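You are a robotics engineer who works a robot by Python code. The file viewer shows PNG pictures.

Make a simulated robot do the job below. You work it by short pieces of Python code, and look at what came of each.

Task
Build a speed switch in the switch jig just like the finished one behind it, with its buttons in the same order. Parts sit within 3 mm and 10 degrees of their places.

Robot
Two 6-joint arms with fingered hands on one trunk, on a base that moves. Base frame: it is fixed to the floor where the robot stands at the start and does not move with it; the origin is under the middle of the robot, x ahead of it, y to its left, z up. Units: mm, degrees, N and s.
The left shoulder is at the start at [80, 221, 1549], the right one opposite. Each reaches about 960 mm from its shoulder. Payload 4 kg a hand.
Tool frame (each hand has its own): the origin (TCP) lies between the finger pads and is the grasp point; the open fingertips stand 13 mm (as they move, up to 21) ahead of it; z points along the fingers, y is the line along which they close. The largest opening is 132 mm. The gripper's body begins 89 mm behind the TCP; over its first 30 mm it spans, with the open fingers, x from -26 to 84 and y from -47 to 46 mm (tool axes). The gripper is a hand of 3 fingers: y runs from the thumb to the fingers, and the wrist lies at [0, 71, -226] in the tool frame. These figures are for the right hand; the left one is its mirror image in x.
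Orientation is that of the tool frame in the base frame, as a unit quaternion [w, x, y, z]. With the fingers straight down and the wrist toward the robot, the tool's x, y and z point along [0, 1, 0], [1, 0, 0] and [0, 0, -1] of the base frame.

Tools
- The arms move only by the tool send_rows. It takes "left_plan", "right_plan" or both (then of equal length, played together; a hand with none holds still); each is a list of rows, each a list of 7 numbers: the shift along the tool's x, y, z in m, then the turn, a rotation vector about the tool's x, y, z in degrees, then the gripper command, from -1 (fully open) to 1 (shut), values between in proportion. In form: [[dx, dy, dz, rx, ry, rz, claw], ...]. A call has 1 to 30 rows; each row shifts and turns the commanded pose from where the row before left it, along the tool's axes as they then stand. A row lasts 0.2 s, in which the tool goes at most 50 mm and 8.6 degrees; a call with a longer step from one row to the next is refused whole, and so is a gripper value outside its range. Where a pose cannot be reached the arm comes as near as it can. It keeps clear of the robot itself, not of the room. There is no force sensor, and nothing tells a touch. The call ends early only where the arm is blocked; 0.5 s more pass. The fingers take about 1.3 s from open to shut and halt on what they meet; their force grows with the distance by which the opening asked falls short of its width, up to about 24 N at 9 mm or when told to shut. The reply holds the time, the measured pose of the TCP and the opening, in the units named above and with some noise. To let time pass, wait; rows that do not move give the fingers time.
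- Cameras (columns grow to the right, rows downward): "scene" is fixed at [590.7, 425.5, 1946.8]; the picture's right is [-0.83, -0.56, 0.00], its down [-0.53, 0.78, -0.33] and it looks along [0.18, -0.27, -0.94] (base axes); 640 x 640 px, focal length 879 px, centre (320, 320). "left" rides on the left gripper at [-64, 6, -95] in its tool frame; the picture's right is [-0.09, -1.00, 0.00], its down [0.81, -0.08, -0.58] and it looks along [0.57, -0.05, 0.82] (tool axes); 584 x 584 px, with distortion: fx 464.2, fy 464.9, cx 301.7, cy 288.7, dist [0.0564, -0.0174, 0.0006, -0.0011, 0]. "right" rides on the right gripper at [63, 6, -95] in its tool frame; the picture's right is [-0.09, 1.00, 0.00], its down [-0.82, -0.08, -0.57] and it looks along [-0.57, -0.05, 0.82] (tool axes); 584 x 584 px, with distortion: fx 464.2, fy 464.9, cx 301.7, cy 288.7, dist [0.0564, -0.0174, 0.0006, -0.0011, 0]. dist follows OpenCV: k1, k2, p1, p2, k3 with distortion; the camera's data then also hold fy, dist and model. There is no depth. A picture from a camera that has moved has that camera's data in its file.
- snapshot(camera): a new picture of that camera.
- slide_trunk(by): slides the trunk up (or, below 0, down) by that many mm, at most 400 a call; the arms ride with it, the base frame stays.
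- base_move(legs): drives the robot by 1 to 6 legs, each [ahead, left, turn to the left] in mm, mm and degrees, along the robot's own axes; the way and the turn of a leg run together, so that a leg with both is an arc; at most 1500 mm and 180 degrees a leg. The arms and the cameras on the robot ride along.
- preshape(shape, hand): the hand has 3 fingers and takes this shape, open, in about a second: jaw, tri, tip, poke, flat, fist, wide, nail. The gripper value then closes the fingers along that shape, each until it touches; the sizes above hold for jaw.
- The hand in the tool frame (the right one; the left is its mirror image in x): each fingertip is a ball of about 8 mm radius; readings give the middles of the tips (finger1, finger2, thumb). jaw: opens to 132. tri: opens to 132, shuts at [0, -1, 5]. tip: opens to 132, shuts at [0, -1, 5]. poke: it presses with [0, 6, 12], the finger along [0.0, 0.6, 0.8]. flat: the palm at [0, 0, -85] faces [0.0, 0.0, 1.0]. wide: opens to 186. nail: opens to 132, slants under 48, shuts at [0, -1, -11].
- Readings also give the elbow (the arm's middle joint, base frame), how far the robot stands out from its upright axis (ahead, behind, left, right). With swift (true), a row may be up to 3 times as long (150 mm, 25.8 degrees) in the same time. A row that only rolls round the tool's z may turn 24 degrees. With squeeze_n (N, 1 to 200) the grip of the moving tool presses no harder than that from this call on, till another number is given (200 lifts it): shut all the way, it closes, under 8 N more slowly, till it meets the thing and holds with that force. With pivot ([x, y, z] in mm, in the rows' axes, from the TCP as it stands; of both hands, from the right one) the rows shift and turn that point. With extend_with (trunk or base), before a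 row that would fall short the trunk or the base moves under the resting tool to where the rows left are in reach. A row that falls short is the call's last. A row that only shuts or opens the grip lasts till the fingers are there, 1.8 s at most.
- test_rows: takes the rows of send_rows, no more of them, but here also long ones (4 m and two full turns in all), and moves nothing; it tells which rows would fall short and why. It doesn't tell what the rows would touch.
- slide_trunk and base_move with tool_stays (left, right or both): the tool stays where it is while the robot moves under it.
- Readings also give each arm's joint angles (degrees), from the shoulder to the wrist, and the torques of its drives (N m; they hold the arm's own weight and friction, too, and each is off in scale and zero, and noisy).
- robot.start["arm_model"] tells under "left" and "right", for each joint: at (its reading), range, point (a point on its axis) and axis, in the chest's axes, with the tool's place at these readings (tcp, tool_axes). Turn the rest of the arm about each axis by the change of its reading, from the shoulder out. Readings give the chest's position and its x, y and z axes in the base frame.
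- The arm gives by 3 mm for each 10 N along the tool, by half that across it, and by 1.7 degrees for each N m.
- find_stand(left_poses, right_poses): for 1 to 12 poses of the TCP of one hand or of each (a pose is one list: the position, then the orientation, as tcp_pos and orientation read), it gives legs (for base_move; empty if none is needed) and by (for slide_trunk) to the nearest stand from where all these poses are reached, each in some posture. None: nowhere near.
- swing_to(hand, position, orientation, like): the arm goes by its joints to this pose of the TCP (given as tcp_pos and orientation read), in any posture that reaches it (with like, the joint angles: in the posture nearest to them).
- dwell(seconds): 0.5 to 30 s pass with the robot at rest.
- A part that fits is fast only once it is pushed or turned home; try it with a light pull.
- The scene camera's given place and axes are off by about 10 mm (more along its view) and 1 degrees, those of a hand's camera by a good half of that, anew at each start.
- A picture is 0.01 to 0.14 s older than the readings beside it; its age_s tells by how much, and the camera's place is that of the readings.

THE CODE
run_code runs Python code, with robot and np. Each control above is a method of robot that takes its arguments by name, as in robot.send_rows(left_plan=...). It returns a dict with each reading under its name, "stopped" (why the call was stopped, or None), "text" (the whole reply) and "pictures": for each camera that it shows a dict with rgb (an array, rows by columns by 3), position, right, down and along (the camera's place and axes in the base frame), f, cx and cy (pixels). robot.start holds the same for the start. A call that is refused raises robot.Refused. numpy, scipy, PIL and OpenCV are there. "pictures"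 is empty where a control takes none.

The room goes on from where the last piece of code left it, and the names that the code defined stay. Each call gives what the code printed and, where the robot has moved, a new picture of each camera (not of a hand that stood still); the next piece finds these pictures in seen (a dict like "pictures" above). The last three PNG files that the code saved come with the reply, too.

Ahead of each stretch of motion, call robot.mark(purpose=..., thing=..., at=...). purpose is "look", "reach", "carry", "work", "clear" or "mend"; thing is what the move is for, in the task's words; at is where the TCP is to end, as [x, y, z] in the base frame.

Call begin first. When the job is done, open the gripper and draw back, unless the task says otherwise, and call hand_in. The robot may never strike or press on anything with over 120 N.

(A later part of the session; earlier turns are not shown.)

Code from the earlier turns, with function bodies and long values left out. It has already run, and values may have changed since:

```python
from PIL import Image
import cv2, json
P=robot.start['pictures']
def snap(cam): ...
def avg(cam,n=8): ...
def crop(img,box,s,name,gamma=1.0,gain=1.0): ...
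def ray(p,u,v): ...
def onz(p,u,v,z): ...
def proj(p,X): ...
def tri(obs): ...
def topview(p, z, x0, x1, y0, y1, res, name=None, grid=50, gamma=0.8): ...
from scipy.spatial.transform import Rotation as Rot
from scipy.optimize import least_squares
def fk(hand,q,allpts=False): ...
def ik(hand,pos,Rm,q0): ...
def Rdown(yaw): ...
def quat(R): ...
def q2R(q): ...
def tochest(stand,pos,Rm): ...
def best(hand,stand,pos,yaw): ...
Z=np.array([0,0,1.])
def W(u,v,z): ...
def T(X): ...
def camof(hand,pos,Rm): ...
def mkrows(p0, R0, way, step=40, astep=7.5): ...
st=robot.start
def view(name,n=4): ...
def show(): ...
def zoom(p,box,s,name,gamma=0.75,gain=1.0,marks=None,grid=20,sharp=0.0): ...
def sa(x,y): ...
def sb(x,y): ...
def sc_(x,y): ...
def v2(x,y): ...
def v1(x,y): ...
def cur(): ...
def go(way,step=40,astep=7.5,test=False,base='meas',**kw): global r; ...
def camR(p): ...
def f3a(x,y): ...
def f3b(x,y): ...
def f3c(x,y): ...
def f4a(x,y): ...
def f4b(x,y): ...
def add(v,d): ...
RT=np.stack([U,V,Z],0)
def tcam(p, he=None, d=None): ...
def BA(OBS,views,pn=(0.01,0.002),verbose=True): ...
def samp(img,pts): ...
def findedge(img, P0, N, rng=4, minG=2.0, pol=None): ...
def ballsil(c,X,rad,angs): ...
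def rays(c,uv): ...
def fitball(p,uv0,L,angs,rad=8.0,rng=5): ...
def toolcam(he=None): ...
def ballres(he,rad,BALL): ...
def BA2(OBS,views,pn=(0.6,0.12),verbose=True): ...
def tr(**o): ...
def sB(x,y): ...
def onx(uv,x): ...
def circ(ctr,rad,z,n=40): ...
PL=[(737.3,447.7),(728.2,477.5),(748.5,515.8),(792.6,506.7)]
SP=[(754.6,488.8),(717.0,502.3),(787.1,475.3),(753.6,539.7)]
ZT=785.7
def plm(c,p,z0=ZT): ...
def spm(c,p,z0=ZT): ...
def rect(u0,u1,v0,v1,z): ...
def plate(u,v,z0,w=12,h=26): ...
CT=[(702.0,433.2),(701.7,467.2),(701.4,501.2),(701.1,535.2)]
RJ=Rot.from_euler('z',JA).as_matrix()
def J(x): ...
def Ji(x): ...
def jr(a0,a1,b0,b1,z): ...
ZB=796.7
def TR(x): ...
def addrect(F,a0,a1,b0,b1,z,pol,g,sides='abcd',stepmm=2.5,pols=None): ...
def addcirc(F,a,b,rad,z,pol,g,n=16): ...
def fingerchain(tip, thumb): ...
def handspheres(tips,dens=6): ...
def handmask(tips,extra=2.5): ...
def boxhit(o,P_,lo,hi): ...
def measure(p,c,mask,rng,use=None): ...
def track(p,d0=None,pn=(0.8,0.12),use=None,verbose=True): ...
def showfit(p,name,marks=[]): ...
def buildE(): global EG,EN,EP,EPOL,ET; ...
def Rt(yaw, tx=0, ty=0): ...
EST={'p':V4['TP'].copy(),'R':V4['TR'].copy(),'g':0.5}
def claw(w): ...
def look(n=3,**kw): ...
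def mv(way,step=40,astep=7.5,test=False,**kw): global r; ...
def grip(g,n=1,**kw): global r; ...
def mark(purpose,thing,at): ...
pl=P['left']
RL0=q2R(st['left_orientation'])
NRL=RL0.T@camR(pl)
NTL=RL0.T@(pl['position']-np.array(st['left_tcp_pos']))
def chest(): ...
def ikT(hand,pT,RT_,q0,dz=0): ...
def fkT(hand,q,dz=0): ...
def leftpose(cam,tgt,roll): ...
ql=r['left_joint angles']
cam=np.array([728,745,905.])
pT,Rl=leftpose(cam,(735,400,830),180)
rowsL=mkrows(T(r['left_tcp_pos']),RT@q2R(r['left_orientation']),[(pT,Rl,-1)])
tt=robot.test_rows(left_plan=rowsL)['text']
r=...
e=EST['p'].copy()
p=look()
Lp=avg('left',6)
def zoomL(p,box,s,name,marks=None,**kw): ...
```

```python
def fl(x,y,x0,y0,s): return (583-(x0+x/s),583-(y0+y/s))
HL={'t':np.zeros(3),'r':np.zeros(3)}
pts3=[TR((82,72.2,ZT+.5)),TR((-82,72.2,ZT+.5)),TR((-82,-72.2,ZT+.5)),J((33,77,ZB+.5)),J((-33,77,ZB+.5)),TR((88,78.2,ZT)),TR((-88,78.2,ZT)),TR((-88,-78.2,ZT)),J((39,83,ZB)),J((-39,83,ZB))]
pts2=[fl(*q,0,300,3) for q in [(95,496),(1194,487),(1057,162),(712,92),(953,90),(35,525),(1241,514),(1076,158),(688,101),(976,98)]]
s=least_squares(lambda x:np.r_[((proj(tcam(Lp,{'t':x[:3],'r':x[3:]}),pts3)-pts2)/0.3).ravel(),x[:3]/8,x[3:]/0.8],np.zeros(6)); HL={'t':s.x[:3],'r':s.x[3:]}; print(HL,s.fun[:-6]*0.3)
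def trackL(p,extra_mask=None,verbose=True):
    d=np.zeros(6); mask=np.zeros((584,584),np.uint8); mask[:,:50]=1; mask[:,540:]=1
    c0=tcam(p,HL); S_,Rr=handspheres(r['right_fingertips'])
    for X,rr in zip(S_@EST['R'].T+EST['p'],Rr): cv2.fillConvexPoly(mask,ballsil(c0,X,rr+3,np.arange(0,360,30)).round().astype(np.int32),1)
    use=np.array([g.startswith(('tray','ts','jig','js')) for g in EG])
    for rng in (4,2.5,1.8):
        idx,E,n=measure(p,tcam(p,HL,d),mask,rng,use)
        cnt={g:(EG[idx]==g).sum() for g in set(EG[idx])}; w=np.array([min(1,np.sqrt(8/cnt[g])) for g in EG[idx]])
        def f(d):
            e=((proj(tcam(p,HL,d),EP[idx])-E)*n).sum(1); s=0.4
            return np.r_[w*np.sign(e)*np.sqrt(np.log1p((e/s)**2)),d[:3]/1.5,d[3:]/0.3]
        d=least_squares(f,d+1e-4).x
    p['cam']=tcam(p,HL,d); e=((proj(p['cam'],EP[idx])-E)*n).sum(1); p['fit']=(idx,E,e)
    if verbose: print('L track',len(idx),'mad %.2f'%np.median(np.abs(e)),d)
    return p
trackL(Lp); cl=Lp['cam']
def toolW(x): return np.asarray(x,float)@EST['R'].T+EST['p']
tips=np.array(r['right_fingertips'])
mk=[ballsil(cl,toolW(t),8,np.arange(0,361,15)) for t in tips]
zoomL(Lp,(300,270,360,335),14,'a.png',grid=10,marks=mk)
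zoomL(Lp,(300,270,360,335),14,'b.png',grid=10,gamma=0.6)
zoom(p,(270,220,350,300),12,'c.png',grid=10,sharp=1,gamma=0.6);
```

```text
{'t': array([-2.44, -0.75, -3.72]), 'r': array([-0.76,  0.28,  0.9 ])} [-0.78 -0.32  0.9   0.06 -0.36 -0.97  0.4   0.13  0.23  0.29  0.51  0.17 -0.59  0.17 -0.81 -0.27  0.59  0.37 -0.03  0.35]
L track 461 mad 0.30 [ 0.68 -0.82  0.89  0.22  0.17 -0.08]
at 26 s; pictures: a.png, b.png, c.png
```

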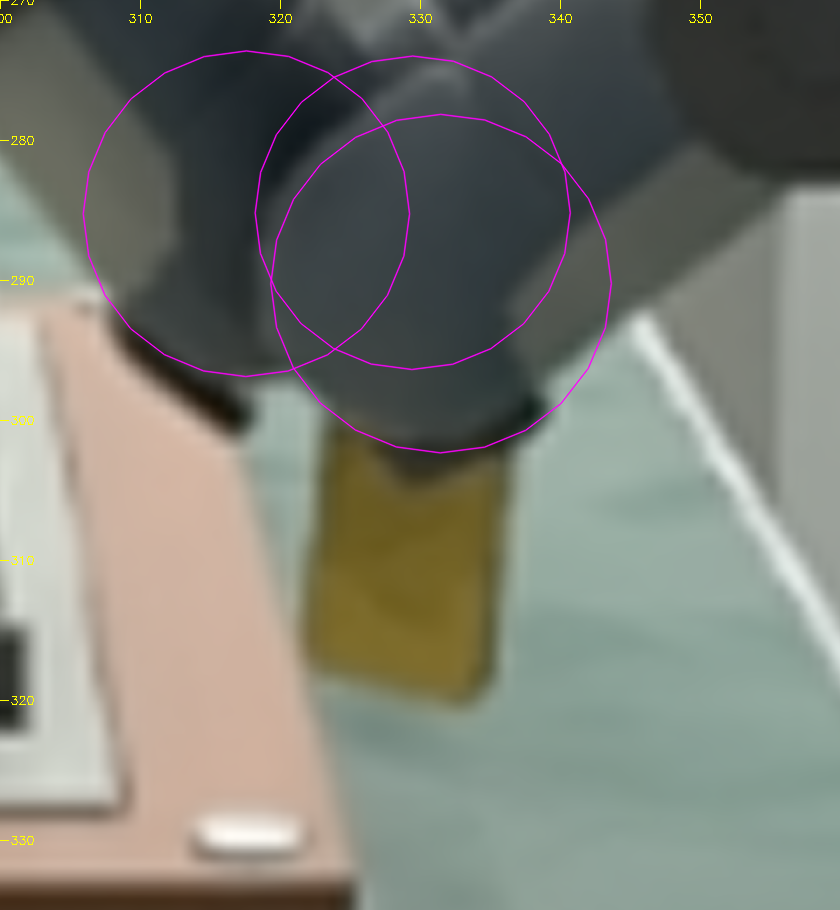

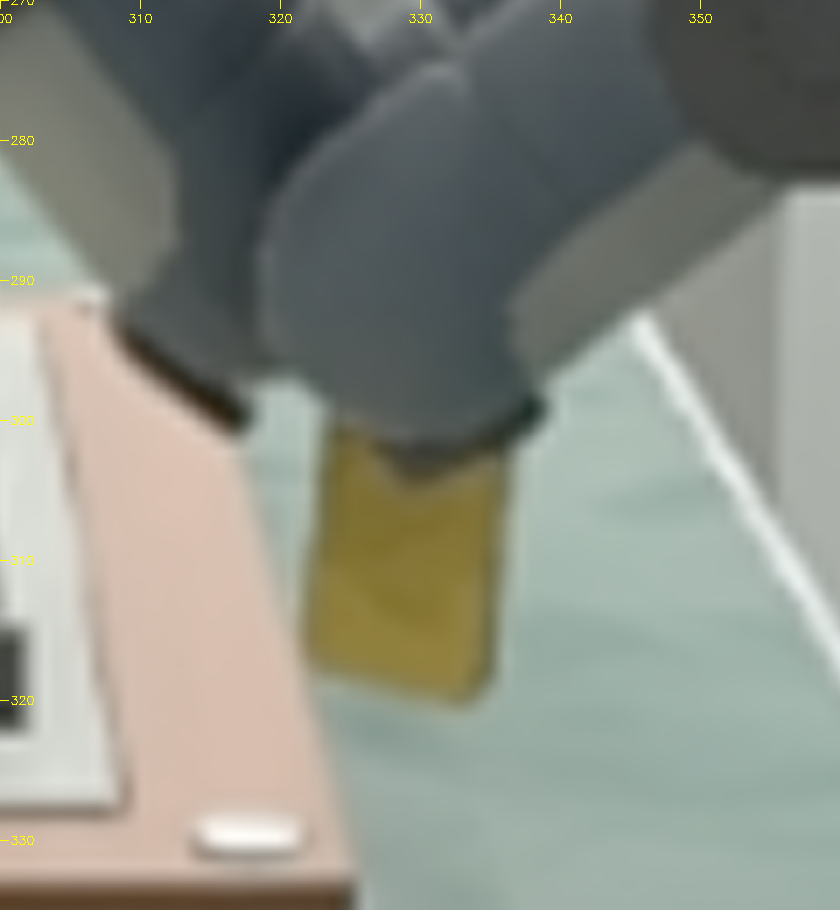

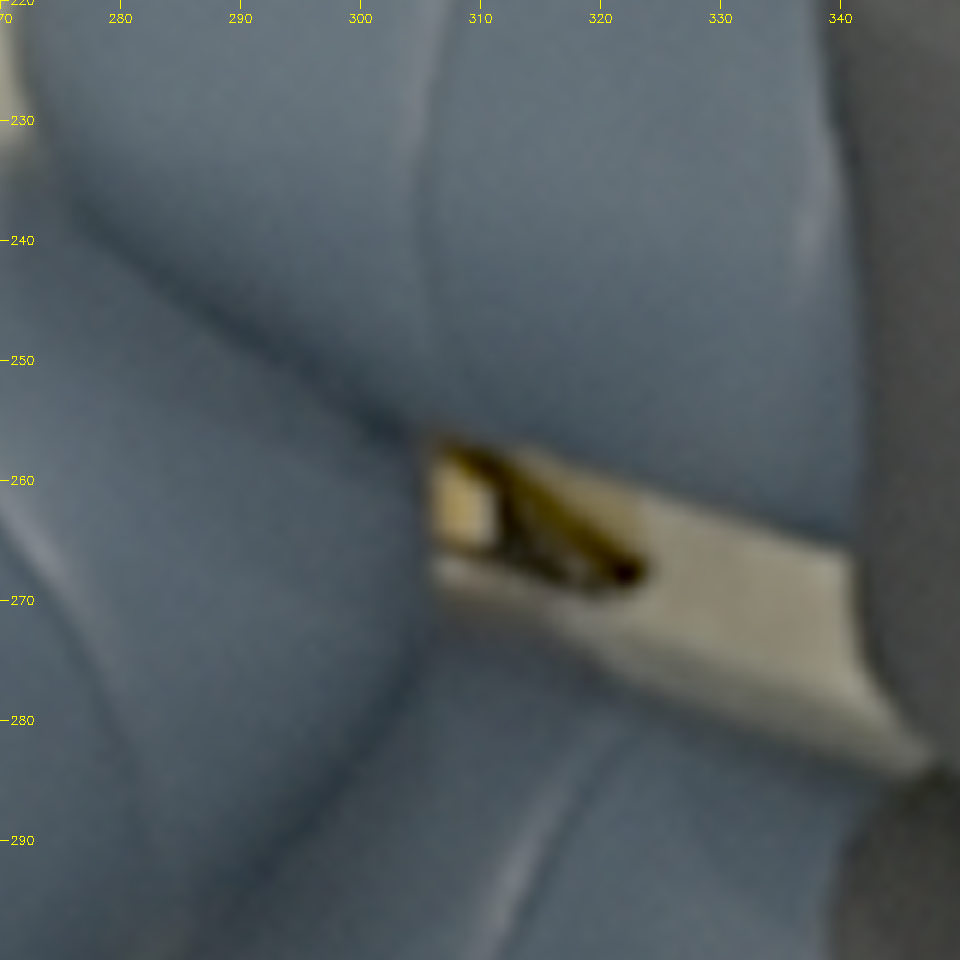

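```python
def fingerchain(tip,thumb):
    y=abs(tip[1]); s=-1 if thumb else 1
    a=np.radians(np.interp(y,[5,24.5,40.3,75],[40,34,24,-10] if thumb else [55,39,28,-8])); L=22.5
    j1=np.array([tip[0],s*(y+L*np.sin(a)),tip[2]-L*np.cos(a)])
    j2=np.array([tip[0],s*np.interp(y,[5,24.5,40,75],[42,54,60,66] if thumb else [38,48,54,62]),np.interp(y,[5,24.5,40,75],[-40,-42,-45,-50] if thumb else [-37,-43,-47,-50])])
    j3=np.array([tip[0],s*33,-88.])
    return np.array([tip,j1,j2,j3],float)
def handspheres(tips,dens=6,nail=False):
    S_=[];Rr=[]
    for i,t in enumerate(tips):
        ch=fingerchain(np.array(t,float),i==2); rr=[8.1,8.6,11,12]
        for k in range(3):
            for s in np.linspace(0,1,dens*(2 if k==0 else 1),endpoint=False): S_.append(ch[k]*(1-s)+ch[k+1]*s); Rr.append(rr[k]*(1-s)+rr[k+1]*s)
        if nail:
            ax=ch[0]-ch[1]; ax/=np.linalg.norm(ax); e1=np.array([1.,0,0]); e2=np.cross(ax,e1)
            if e2[2]<0: e2=-e2
            for dx,dy in [(0,6),(4,4),(-4,4),(5,0),(-5,0),(0,-2)]: S_.append(ch[0]+ax*6.8+e1*dx+e2*dy); Rr.append(0.8)
    return np.array(S_),np.array(Rr)
def sd_box(X,lo,hi):
    q=np.maximum(np.array(lo)-X,X-np.array(hi)); return np.linalg.norm(np.maximum(q,0),axis=1)+np.minimum(q.max(1),0)
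def sd_cyl(X,c,rad,z0,z1,rnd=0):
    q=np.stack([np.linalg.norm(X[:,:2]-np.array(c[:2]),axis=1)-(rad-rnd),np.maximum(z0-X[:,2],X[:,2]-(z1-rnd))],1); return np.linalg.norm(np.maximum(q,0),axis=1)+np.minimum(q.max(1),0)-rnd
OB={}
def jbox(n,lo,hi): OB[n]=lambda X:sd_box(Ji(X),lo,hi)
def box(n,lo,hi): OB[n]=lambda X:sd_box(X,lo,hi)
def cyl(n,c,rad,z0,z1,rnd=0): OB[n]=lambda X:sd_cyl(X,c,rad,z0,z1,rnd)
jbox('jig',(-39,-83,770),(39,83,ZB)); jbox('pillarR',(-10,-69,790),(10,-57,828.6)); jbox('pillarL',(-10,57,790),(10,69,828.6)); jbox('barslot',(-21,-55,790),(-13,55,803.7))
for b in (-42,-14,14,42): cyl('post%d'%b,J((0,b,0)),2.75,790,822.7,2.7); jbox('slot%d'%b,(13.4,b-9,790),(20.6,b+9,804.7))
box('tray',(675,406,770),(852,564,ZT))
for i,q in enumerate(CT):
    box('tslot%d'%i,(q[0]-3.6,q[1]-9,780),(q[0]+3.6,q[1]+9,ZT+8))
    if i: box('ct%d'%i,(q[0]-.8,q[1]-6,780),(q[0]+.8,q[1]+6,ZT+26))
def setpl(i,q,z0=ZT): cyl('plb%d'%i,q,7.1,z0,z0+14.5); cyl('pls%d'%i,q,3.7,z0,z0+33,1.5)
for i,q in enumerate(PL): setpl(i,q)
for i,q in enumerate(SP): cyl('sp%d'%i,q,4.7,ZT,ZT+14.5)
for k in range(4):
    for j,u0 in enumerate((742.0,782.0)): cyl('peg%d%d'%(j,k),(u0-0.25*k,433.8+34*k),2.6,ZT,ZT+6.5,1)
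def clear(pos,R,tips,skip=(),top=3):
    S_,Rr=handspheres(tips,nail=True); X=S_@R.T+pos
    d={n:float((f(X)-Rr).min()) for n,f in OB.items() if n not in skip}
    return sorted(((round(v,1),n) for n,v in d.items()))[:top]
# pose of the held plate: origin at the foot centre, x along its width, z up its length
def platepts(x,w=12,h=25.5):
    Rp=Rot.from_euler('zxy',x[3:6],degrees=True).as_matrix()
    Rp=Rot.from_euler('z',x[3],degrees=True).as_matrix()@Rot.from_euler('xy',x[4:6],degrees=True).as_matrix()
    return np.array([[0,-w/2,0],[0,w/2,0],[0,w/2,h],[0,-w/2,h]])@Rp.T+x[:3],Rp
def linedist(c,A,B,uv):
    a,b=proj(c,A),proj(c,B); t=(b-a)/np.linalg.norm(b-a); return (np.asarray(uv)-a)@np.array([-t[1],t[0]])
cr=p['cam']
def f14(x,y): return fl(x,y,300,270,14)
def res(x):
    Q,Rp=platepts(x,11.6)
    top=(Q[2]+Q[3])/2+Rp[:,1]*5.3
    return np.r_[[linedist(cl,Q[0],Q[3],f14(*q))/0.3 for q in [(331,430),(309,630)]],[linedist(cl,Q[1],Q[2],f14(*q))/0.3 for q in [(505,470),(488,670)]],[linedist(cl,Q[0],Q[1],f14(*q))/0.3 for q in [(325,672),(455,706)]],
      (proj(cr,top)-[322.6,267.9])/0.7,linedist(cr,Q[2],Q[3],(308,257.5))/0.7,x[4:6]/6]
s=least_squares(res,[702,432,818,48,0,0]); print(s.x,s.fun); Q,Rp=platepts(s.x)
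print('in tool',(Q-EST['p'])@EST['R'])
print(np.sqrt(np.diag(np.linalg.inv(s.jac.T@s.jac))))
HELD={'p':(s.x[:3]-EST['p'])@EST['R'],'R':EST['R'].T@Rp}
def tcpfor(foot,Rpart):
    R=Rpart@HELD['R'].T; return np.asarray(foot)-R@HELD['p'],R
for lean in (0,4,8):
  for zf in (803,801,799):
    pos,R=tcpfor(J((17,42,zf)),RJ@Rot.from_euler('y',lean,degrees=True).as_matrix()); print(lean,zf,pos,clear(pos,R,tips),ikT('right',pos,R,r['right_joint angles']))
```

```text
[701.74 431.37 819.15  44.51  -1.67  -4.43] [ 0.79 -0.56 -0.04  0.03  0.22 -0.25  0.08  0.17 -0.2  -0.28 -0.74]
in tool [[ 5.01 -1.56 27.48]
 [-3.63  6.76 27.78]
 [-2.76  8.59  2.36]
 [ 5.88  0.27  2.06]]
[0.17 1.   0.31 1.39 1.82 2.07]
0 803 [761.23 344.35 830.34] [(1.0, 'post42'), (2.9, 'pillarL'), (11.5, 'slot42')] (array([ -16.33,   11.25,    0.  ,   97.02,  -37.24, -104.02, -105.3 ]), np.float64(4.228379786796957e-13))
0 801 [761.23 344.35 828.34] [(-0.5, 'post42'), (1.6, 'pillarL'), (9.6, 'slot42')] (array([ -16.33,   11.19,    0.  ,   96.76,  -37.2 , -103.76, -105.1 ]), np.float64(3.50822660855637e-13))
0 799 [761.23 344.35 826.34] [(-2.1, 'post42'), (0.2, 'pillarL'), (7.7, 'slot42')] (array([ -16.33,   11.13,    0.  ,   96.51,  -37.15, -103.51, -104.9 ]), np.float64(1.787081652590726e-13))
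4 803 [763.13 344.37 829.96] [(2.6, 'post42'), (4.6, 'pillarL'), (11.7, 'slot42')] (array([ -14.83,   13.32,    0.  ,   94.48,  -34.79, -105.7 , -107.35]), np.float64(3.2024671389773313e-13))
4 801 [763.13 344.37 827.96] [(1.1, 'post42'), (3.3, 'pillarL'), (9.8, 'slot42')] (array([ -14.83,   13.26,    0.  ,   94.22,  -34.74, -105.44, -107.16]), np.float64(4.756225996809858e-13))
4 799 [763.13 344.37 825.96] [(-0.4, 'post42'), (2.1, 'pillarL'), (7.8, 'slot42')] (array([ -14.83,   13.2 ,    0.  ,   93.96,  -34.69, -105.18, -106.97]), np.float64(4.640439482559534e-13))
8 803 [764.99 344.38 829.45] [(4.1, 'post42'), (6.3, 'pillarL'), (11.9, 'slot42')] (array([ -13.41,   15.42,    0.  ,   91.6 ,  -32.43, -107.28, -109.17]), np.float64(7.807637186102706e-12))
8 801 [764.99 344.38 827.45] [(2.8, 'post42'), (5.2, 'pillarL'), (10.0, 'slot42')] (array([ -13.41,   15.36,    0.  ,   91.34,  -32.38, -107.02, -109.  ]), np.float64(3.6153735813057794e-12))
8 799 [764.99 344.38 825.45] [(1.4, 'post42'), (4.1, 'pillarL'), (8.0, 'slot42')] (array([ -13.4 ,   15.31,    0.  ,   91.08,  -32.33, -106.75, -108.82]), np.float64(8.713801163067778e-13))
at 26 s; pictures: none, as the robot has not moved
```

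```python
LV=[Lp]; Lp['EST']=dict(p=EST['p'].copy(),R=EST['R'].copy())
Rc4=RJ@Rot.from_euler('y',4,degrees=True).as_matrix()
pos,R=tcpfor(J((17,42,812)),Rc4)
def slerp(R0,R1,s): return R0@Rot.from_rotvec(Rot.from_matrix(R0.T@R1).as_rotvec()*s).as_matrix()
way=[((718,410,864),slerp(EST['R'],R,0.35),1),((pos[0],pos[1]+3,862),R,1),((pos[0],pos[1],850),R,1,15),(pos,R,1,8)]
mv(way,test=True)
mark('carry','first contact to the left end slot',pos-[0,0,10])
mv(way,step=30)
p=look(); 
def lookL(n=6):
    q=trackL(avg('left',n)); q['EST']=dict(p=EST['p'].copy(),R=EST['R'].copy()); LV.append(q); return q
Lp=lookL(); cl=Lp['cam']
def heldplate(w=11.6,h=25.5): return (np.array([[0,-w/2,0],[0,w/2,0],[0,w/2,h],[0,-w/2,h],[0,-w/2,0]])@HELD['R'].T+HELD['p'])@EST['R'].T+EST['p']
print(Ji(heldplate()))
zoomL(Lp,(230,270,300,335),13,'a.png',grid=10,marks=[proj(cl,heldplate()),proj(cl,jr(15,19,34.5,49.5,804.7))])
zoomL(Lp,(230,270,300,335),13,'b.png',grid=10)
showfit(p,'c.png',[proj(p['cam'],heldplate()),proj(p['cam'],jr(15,19,34.5,49.5,804.7))])
```

```text
10 every row is in reach
right fingertips at the last pose, as now bent (base frame): [[816.0, 114.0, 835.0], [838.0, 125.0, 834.0], [831.0, 112.0, 835.0]]
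t 28.2 stop None uvz [763.01 345.8  837.7 ] yaw 119.7 zdir [ -8.4    1.7  -56.65] w 0.0 [[12.6, 4.2, 5.6], [-12.3, 3.3, 4.2], [0.2, -5.1, 3.2]] q [-14.7, 13.0, 0.0, 96.7, -34.8, -107.0, -108.2] tq [2.88, 12.5, 1.54, 5.68, -0.65, 0.49, 0.25] chest [294.1, 175.6, 1349.0]
track n 324 mad 0.25 d [ 0.57 -1.05 -0.17 -0.07  0.19  0.15] TCP [763.51 344.9  837.83] sd [0.17 0.2  0.14]
V8 vs aim [ 0.39  0.53 -1.13] [ 0.19  0.22 -0.07]
L track 495 mad 0.28 [ 0.63 -0.81  0.93  0.23  0.15 -0.09]
[[ 17.29  36.83 810.88]
 [ 17.3   48.43 810.92]
 [ 19.17  48.34 836.35]
 [ 19.16  36.74 836.32]
 [ 17.29  36.83 810.88]]
at 28 s; pictures: scene, right, a.png, b.png, c.png
```

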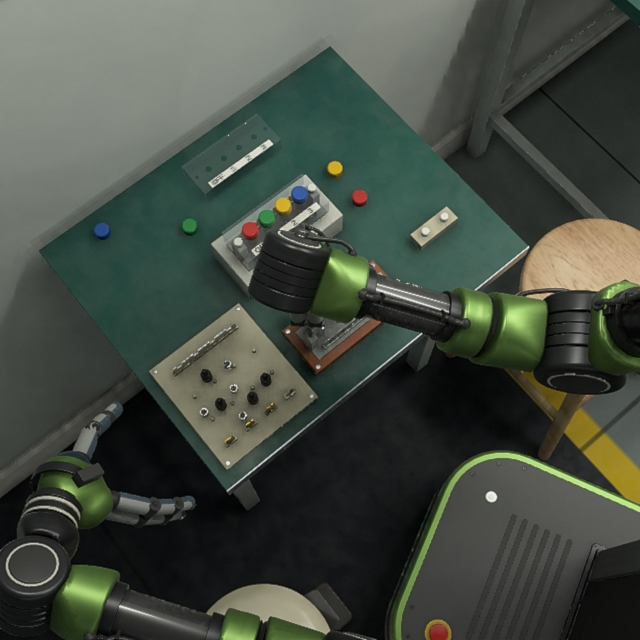

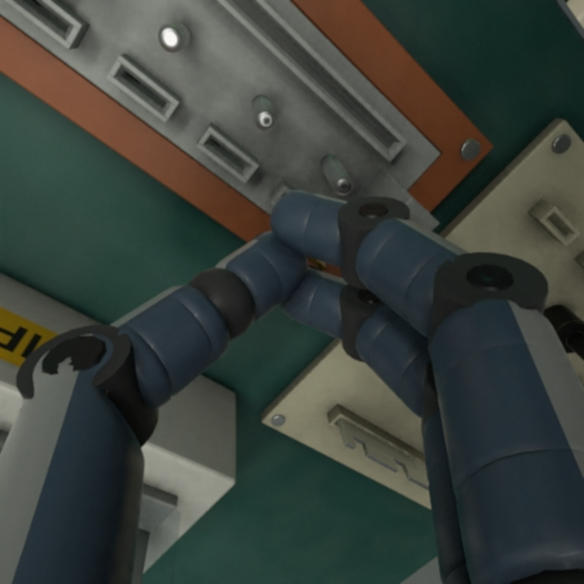

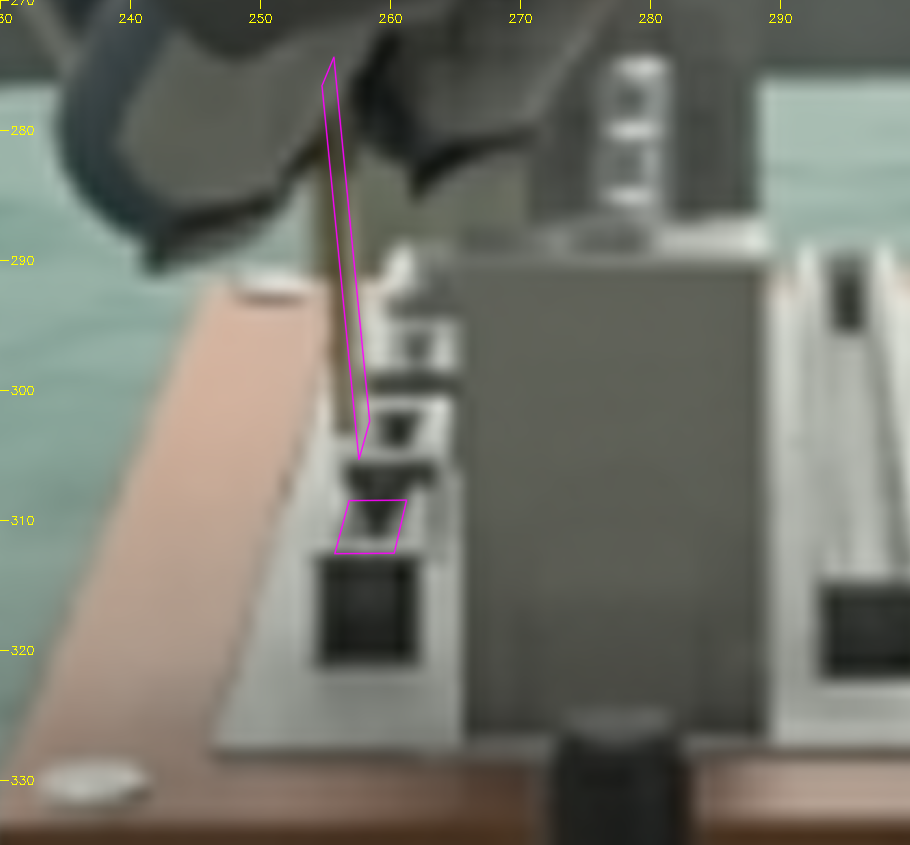

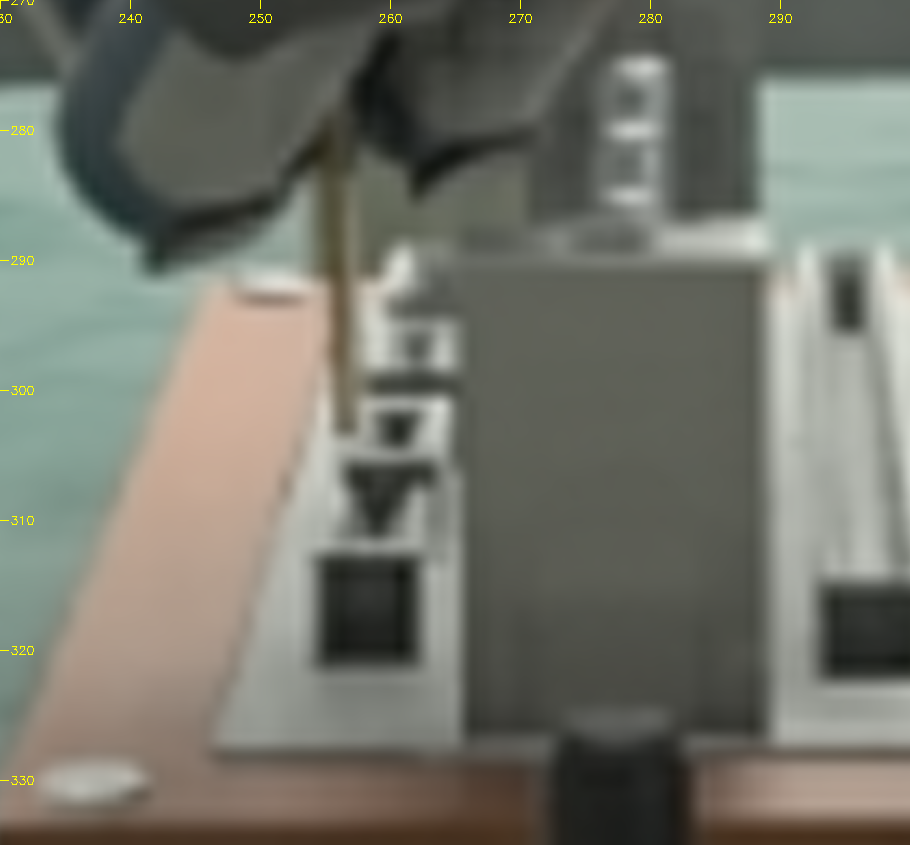

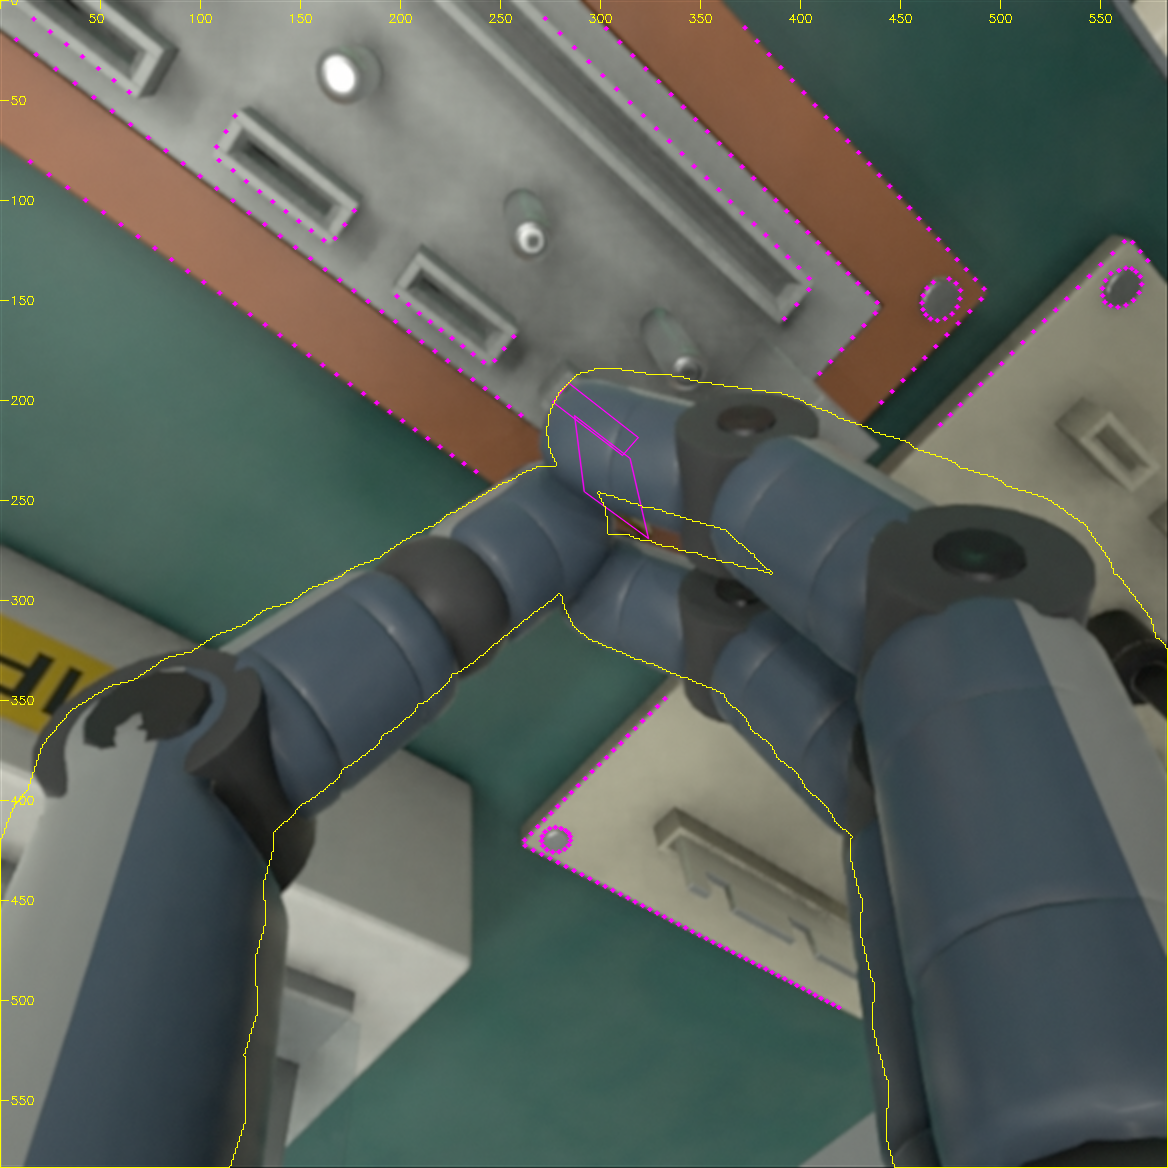

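```python
def heldQ(x,E_,w=11.6,h=25.5):
    Rp=HELD['R']@Rot.from_rotvec(np.radians(x[3:6])).as_matrix()
    Q=np.array([[0,-w/2,0],[0,w/2,0],[0,w/2,h],[0,-w/2,h]])@Rp.T+HELD['p']+x[:3]
    return Q@E_['R'].T+E_['p'],Q,Rp
def res(x):
    Q,Qt,Rp=heldQ(x,LV[0]['EST']); c0=LV[0]['cam']; Q2,_,_=heldQ(x,LV[1]['EST']); c1=LV[1]['cam']
    top=(Qt[2]+Qt[3])/2+Rp[:,1]*5.3
    return np.r_[[linedist(c0,Q[0],Q[3],f14(*q))/0.3 for q in [(331,430),(309,630)]],[linedist(c0,Q[1],Q[2],f14(*q))/0.3 for q in [(505,470),(488,670)]],[linedist(c0,Q[0],Q[1],f14(*q))/0.3 for q in [(325,672),(455,706)]],
      (proj(toolcam(),top)-[322.6,267.9])/0.7,linedist(toolcam(),Qt[2],Qt[3],(308,257.5))/0.7,
      [linedist(c1,(Q2[0]+Q2[1])/2,(Q2[2]+Q2[3])/2,fl(*q,230,270,13))/0.3 for q in [(334,180),(345,400)]],x[3:6]/6]
s=least_squares(res,np.zeros(6)); print(s.x,s.fun)
Q2,Qt,Rp=heldQ(s.x,EST); print(Ji(Q2))
HELD={'p':HELD['p']+s.x[:3],'R':Rp}
pos,R=tcpfor(J((17,42,801.5)),Rc4); print(pos,np.degrees(Rot.from_matrix(R@EST['R'].T).as_rotvec()),clear(pos,R,tips))
```

```text
[-1.25 -0.15 -0.33  2.01 -2.49 -0.22] [ 0.86 -0.4   0.09  0.18 -0.56  0.32  0.27  0.62 -0.36 -0.22 -0.31  0.34 -0.42 -0.04]
[[ 18.27  37.62 810.89]
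 [ 18.35  49.21 811.33]
 [ 19.11  48.23 836.8 ]
 [ 19.03  36.64 836.36]]
[763.29 344.55 828.07] [-2.2   2.26  0.43] [(1.8, 'post42'), (3.3, 'pillarL'), (10.7, 'slot42')]
at 28 s; pictures: none, as the robot has not moved
```

```python
pos,R=tcpfor(J((17,42,806.2)),Rc4)
mv([(pos,R,1,2.5)])
p=look(); Lp=lookL(); cl=Lp['cam']; print(Ji(heldplate()))
a=zoomL(Lp,(235,275,285,330),12,None,grid=10,marks=[proj(cl,heldplate()),proj(cl,jr(15,19,34.5,49.5,804.7))]); b=zoomL(Lp,(235,275,285,330),12,None,grid=10); Image.fromarray(np.hstack([a,b])).save('a.png')
```

```text
t 29.2 stop None uvz [761.61 345.6  832.  ] yaw 119.7 zdir [-10.76  -0.57 -56.28] w 0.0 [[12.6, 4.2, 5.6], [-12.3, 3.3, 4.2], [0.2, -5.1, 3.2]] q [-14.9, 14.6, 0.0, 93.4, -35.1, -108.1, -109.5] tq [2.52, 13.72, 0.64, 4.83, -0.76, 0.14, 0.25] chest [294.1, 175.6, 1349.0]
track n 320 mad 0.27 d [ 0.86 -0.84  0.63  0.08  0.06  0.11] TCP [762.57 344.64 832.41] sd [0.17 0.2  0.13]
V9 vs aim [-0.72  0.09 -0.37] [0.08 0.09 0.11]
L track 468 mad 0.29 [ 0.75 -0.8   0.88  0.23  0.15 -0.1 ]
[[ 16.24  36.32 805.84]
 [ 16.22  47.92 805.85]
 [ 18.04  47.89 831.29]
 [ 18.06  36.29 831.27]
 [ 16.24  36.32 805.84]]
at 29 s; pictures: scene, right, a.png
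```

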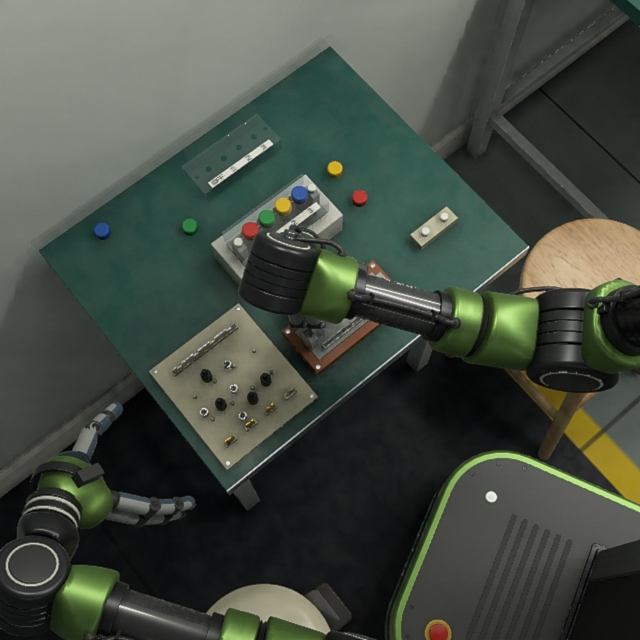

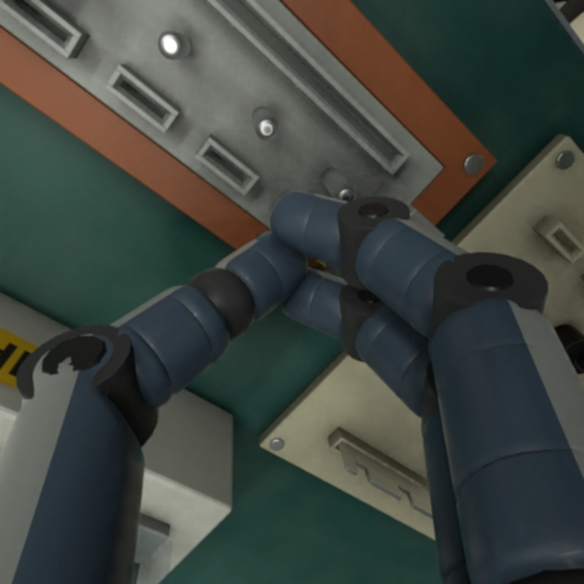

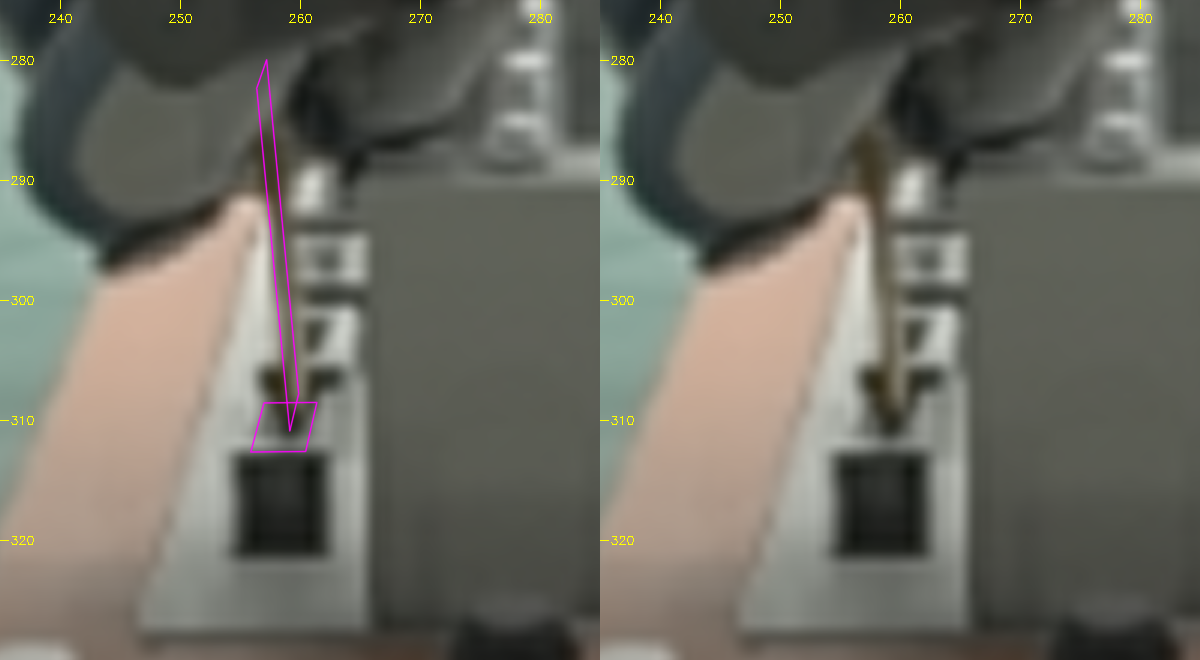

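```python
e=EST['p'].copy()
mv([(e+[0.9,-0.1,-1.2],EST['R'],1),(e+[1.1,-0.1,-5.6],EST['R'],1,2)])
def chk(b0=42,box_=None):
    global p,Lp,cl
    p=look(); Lp=lookL(); cl=Lp['cam']; H=Ji(heldplate()); print('foot',(H[0]+H[1])/2,'top',(H[2]+H[3])/2,clear(EST['p'],EST['R'],r['right_fingertips']))
    u0,v0=np.round(583-proj(cl,J((17,b0,812)))); bx=box_ or (u0-25,v0-30,u0+25,v0+25)
    a=zoomL(Lp,bx,12,None,grid=10,marks=[proj(cl,heldplate()),proj(cl,jr(15,19,b0-7.5,b0+7.5,804.7))]); b=zoomL(Lp,bx,12,None,grid=10); Image.fromarray(np.hstack([a,b])).save('a.png')
chk()
```

```text
t 30.3 stop None uvz [762.94 345.67 828.2 ] yaw 119.7 zdir [-10.76  -0.57 -56.28] w 0.0 [[12.6, 4.2, 5.6], [-12.3, 3.3, 4.2], [0.2, -5.1, 3.2]] q [-14.8, 14.6, 0.0, 92.6, -35.0, -107.3, -109.1] tq [2.32, 14.11, 1.91, 5.32, -0.66, 0.26, 0.28] chest [294.1, 175.6, 1349.0]
track n 306 mad 0.24 d [ 1.43 -0.66  0.23 -0.05  0.19  0.01] TCP [763.71 344.98 827.78] sd [0.15 0.19 0.13]
V10 vs aim [0.04 0.44 0.97] [-0.13  0.06  0.  ]
L track 460 mad 0.32 [ 0.62 -0.78  0.91  0.22  0.13 -0.1 ]
foot [ 17.35  42.39 801.22] top [ 19.2   42.42 826.65] [(1.8, 'post42'), (3.5, 'pillarL'), (10.4, 'slot42')]
at 30 s; pictures: scene, right, a.png
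```

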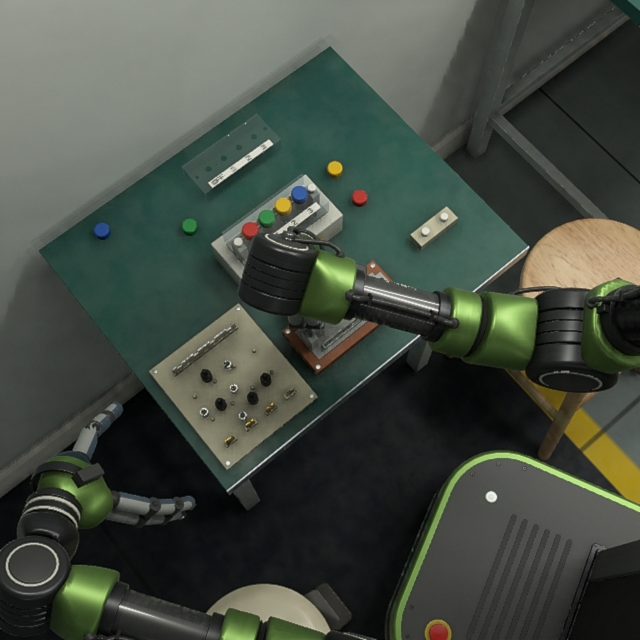

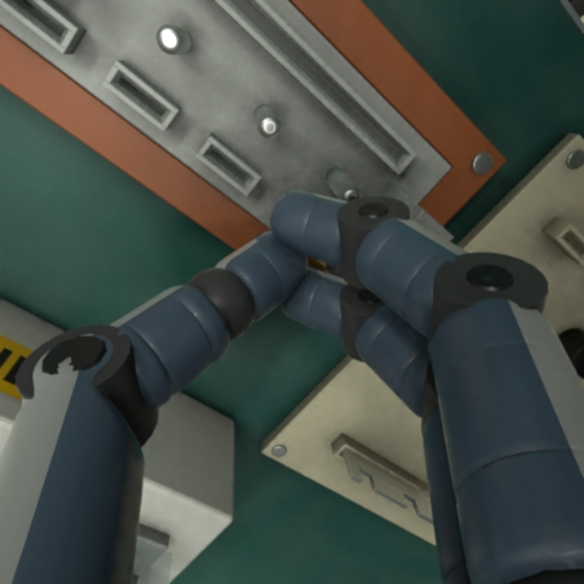

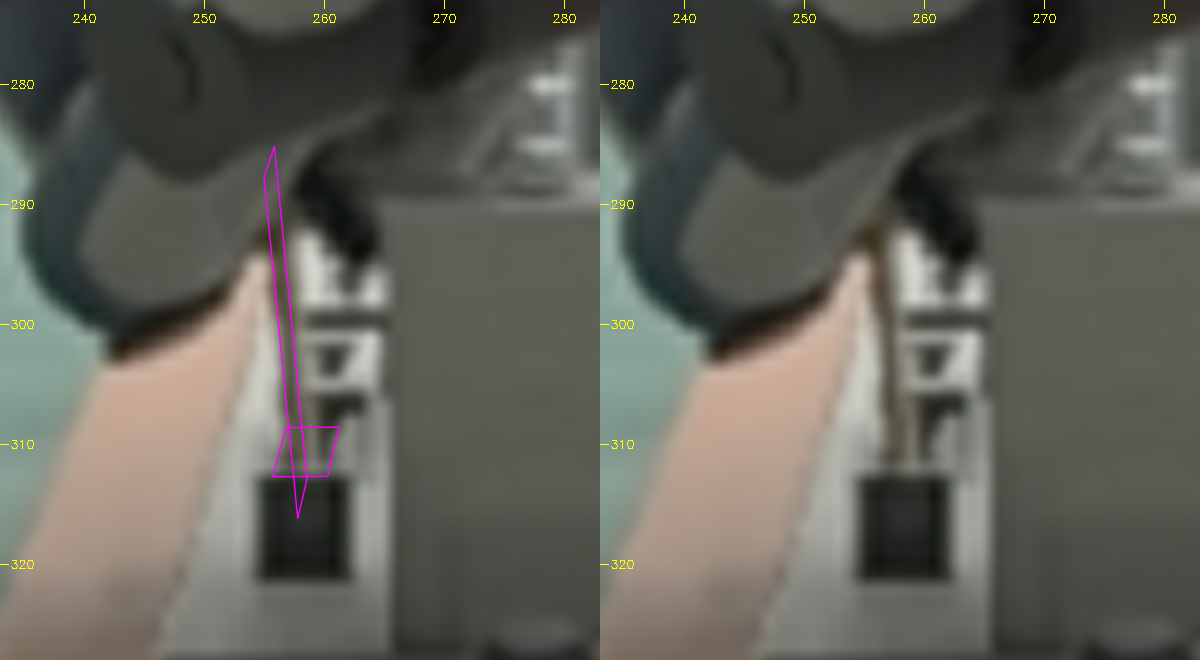

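```python
e=EST['p'].copy(); yv=EST['R'][:,1].copy(); yv[2]=0
mark('clear','first contact',e+[0,0,25])
mv([(e-1.0*yv,EST['R'],claw(4)),(e-2.5*yv+[0,0,0.5],EST['R'],claw(4)),(e-2.5*yv+[0,0,2],EST['R'],claw(4)),(e-2*yv+[0,0,28],EST['R'],claw(6),9)])
p=look(); Lp=lookL(); cl=Lp['cam']
def seat(b): return J(plate(17,b,ZB,11,25.5))
a=zoomL(Lp,(235,275,285,330),12,None,grid=10,marks=[proj(cl,seat(42))]); b=zoomL(Lp,(235,275,285,330),12,None,grid=10); Image.fromarray(np.hstack([a,b])).save('a.png')
zoom(p,(200,100,400,280),5,'b.png',sharp=1,marks=[proj(p['cam'],seat(42))]);
```

```text
t 31.9 stop None uvz [764.79 343.3  854.9 ] yaw 119.7 zdir [-10.7   -0.66 -56.29] w 6.2 [[12.3, 11.0, 6.8], [-11.7, 10.8, 5.0], [-0.6, -12.4, 4.5]] q [-14.5, 15.4, 0.0, 95.9, -35.9, -110.6, -111.9] tq [3.37, 14.77, 1.13, 5.47, -0.81, 0.13, 0.09] chest [294.1, 175.7, 1349.0]
track n 355 mad 0.23 d [ 0.29  0.63 -0.63 -0.03  0.18  0.11] TCP [765.03 342.79 853.5 ] sd [0.19 0.22 0.15]
V11 vs aim [-0.11 -0.82 -2.27] [ 0.05 -0.1   0.04]
L track 508 mad 0.28 [ 0.71 -0.78  1.01  0.25  0.15 -0.1 ]
at 32 s; pictures: scene, right, a.png, b.png
```

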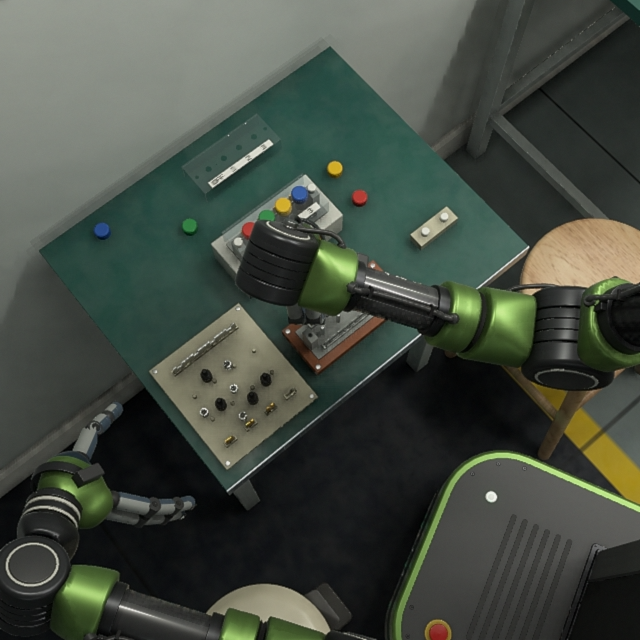

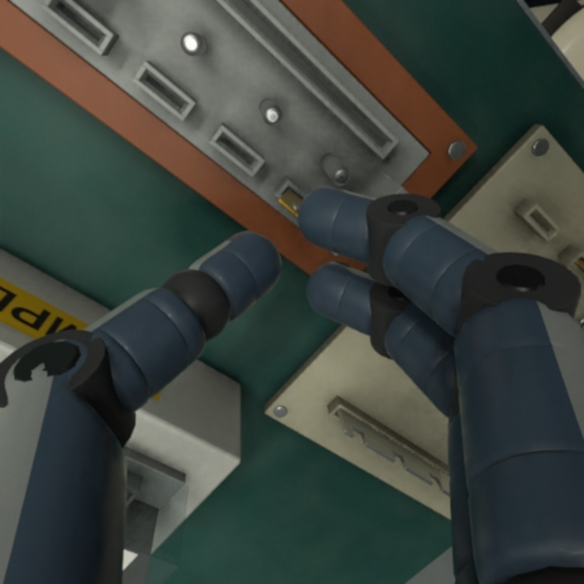

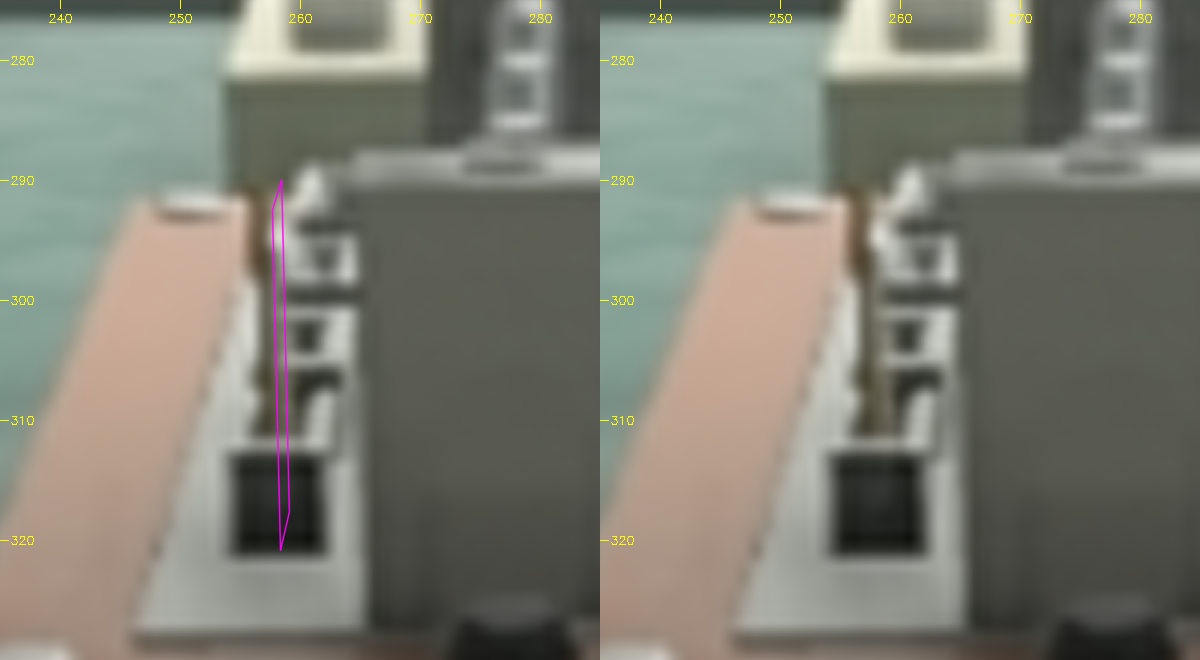

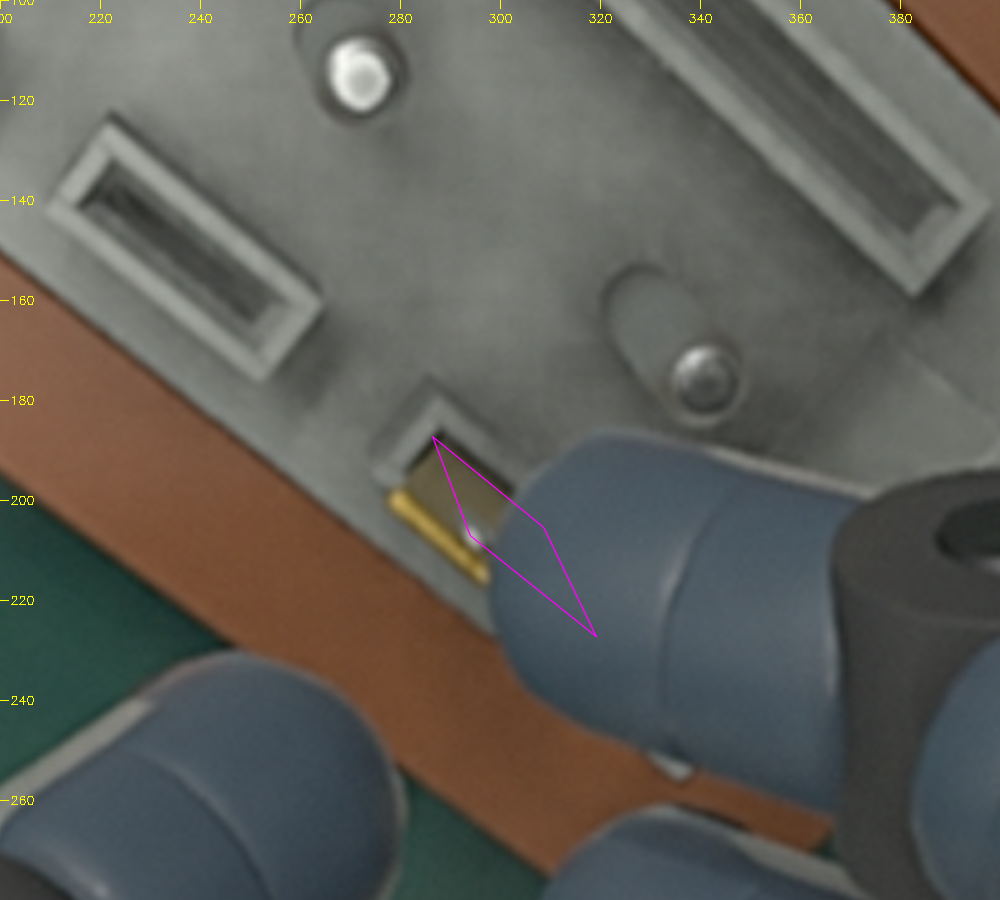

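```python
def ona(c,uv,a):
    o,d=ray(c,*uv); o=Ji(o); d=d@RJ; return o+d*(a-o[0])/d[0]
c=p['cam']
for a in (17,17.5,18,18.5,19): print(a,ona(c,(279.3,199.3),a),ona(c,(297,215),a),'rivet',ona(c,(294.5,207.3),a-1))
print(Ji(c['position']))
S1=avg('scene',4)
zoomL(Lp,(245,280,275,325),24,'a.png',grid=5,gamma=0.6)
zoom(p,(265,165,315,225),16,'b.png',sharp=1,gamma=0.6,grid=10);
```

```text
17 [ 17.    29.73 828.37] [ 17.    36.51 830.69] rivet [ 16.    34.99 828.36]
17.5 [ 17.5   30.47 825.3 ] [ 17.5   37.39 827.67] rivet [ 16.5   35.88 825.15]
18 [ 18.    31.2  822.24] [ 18.    38.27 824.66] rivet [ 17.    36.77 821.95]
18.5 [ 18.5   31.93 819.17] [ 18.5   39.15 821.64] rivet [ 17.5   37.66 818.74]
19 [ 19.    32.67 816.11] [ 19.    40.03 818.63] rivet [ 18.    38.54 815.53]
[ -5.66  -3.46 967.25]
at 32 s; pictures: a.png, b.png
```

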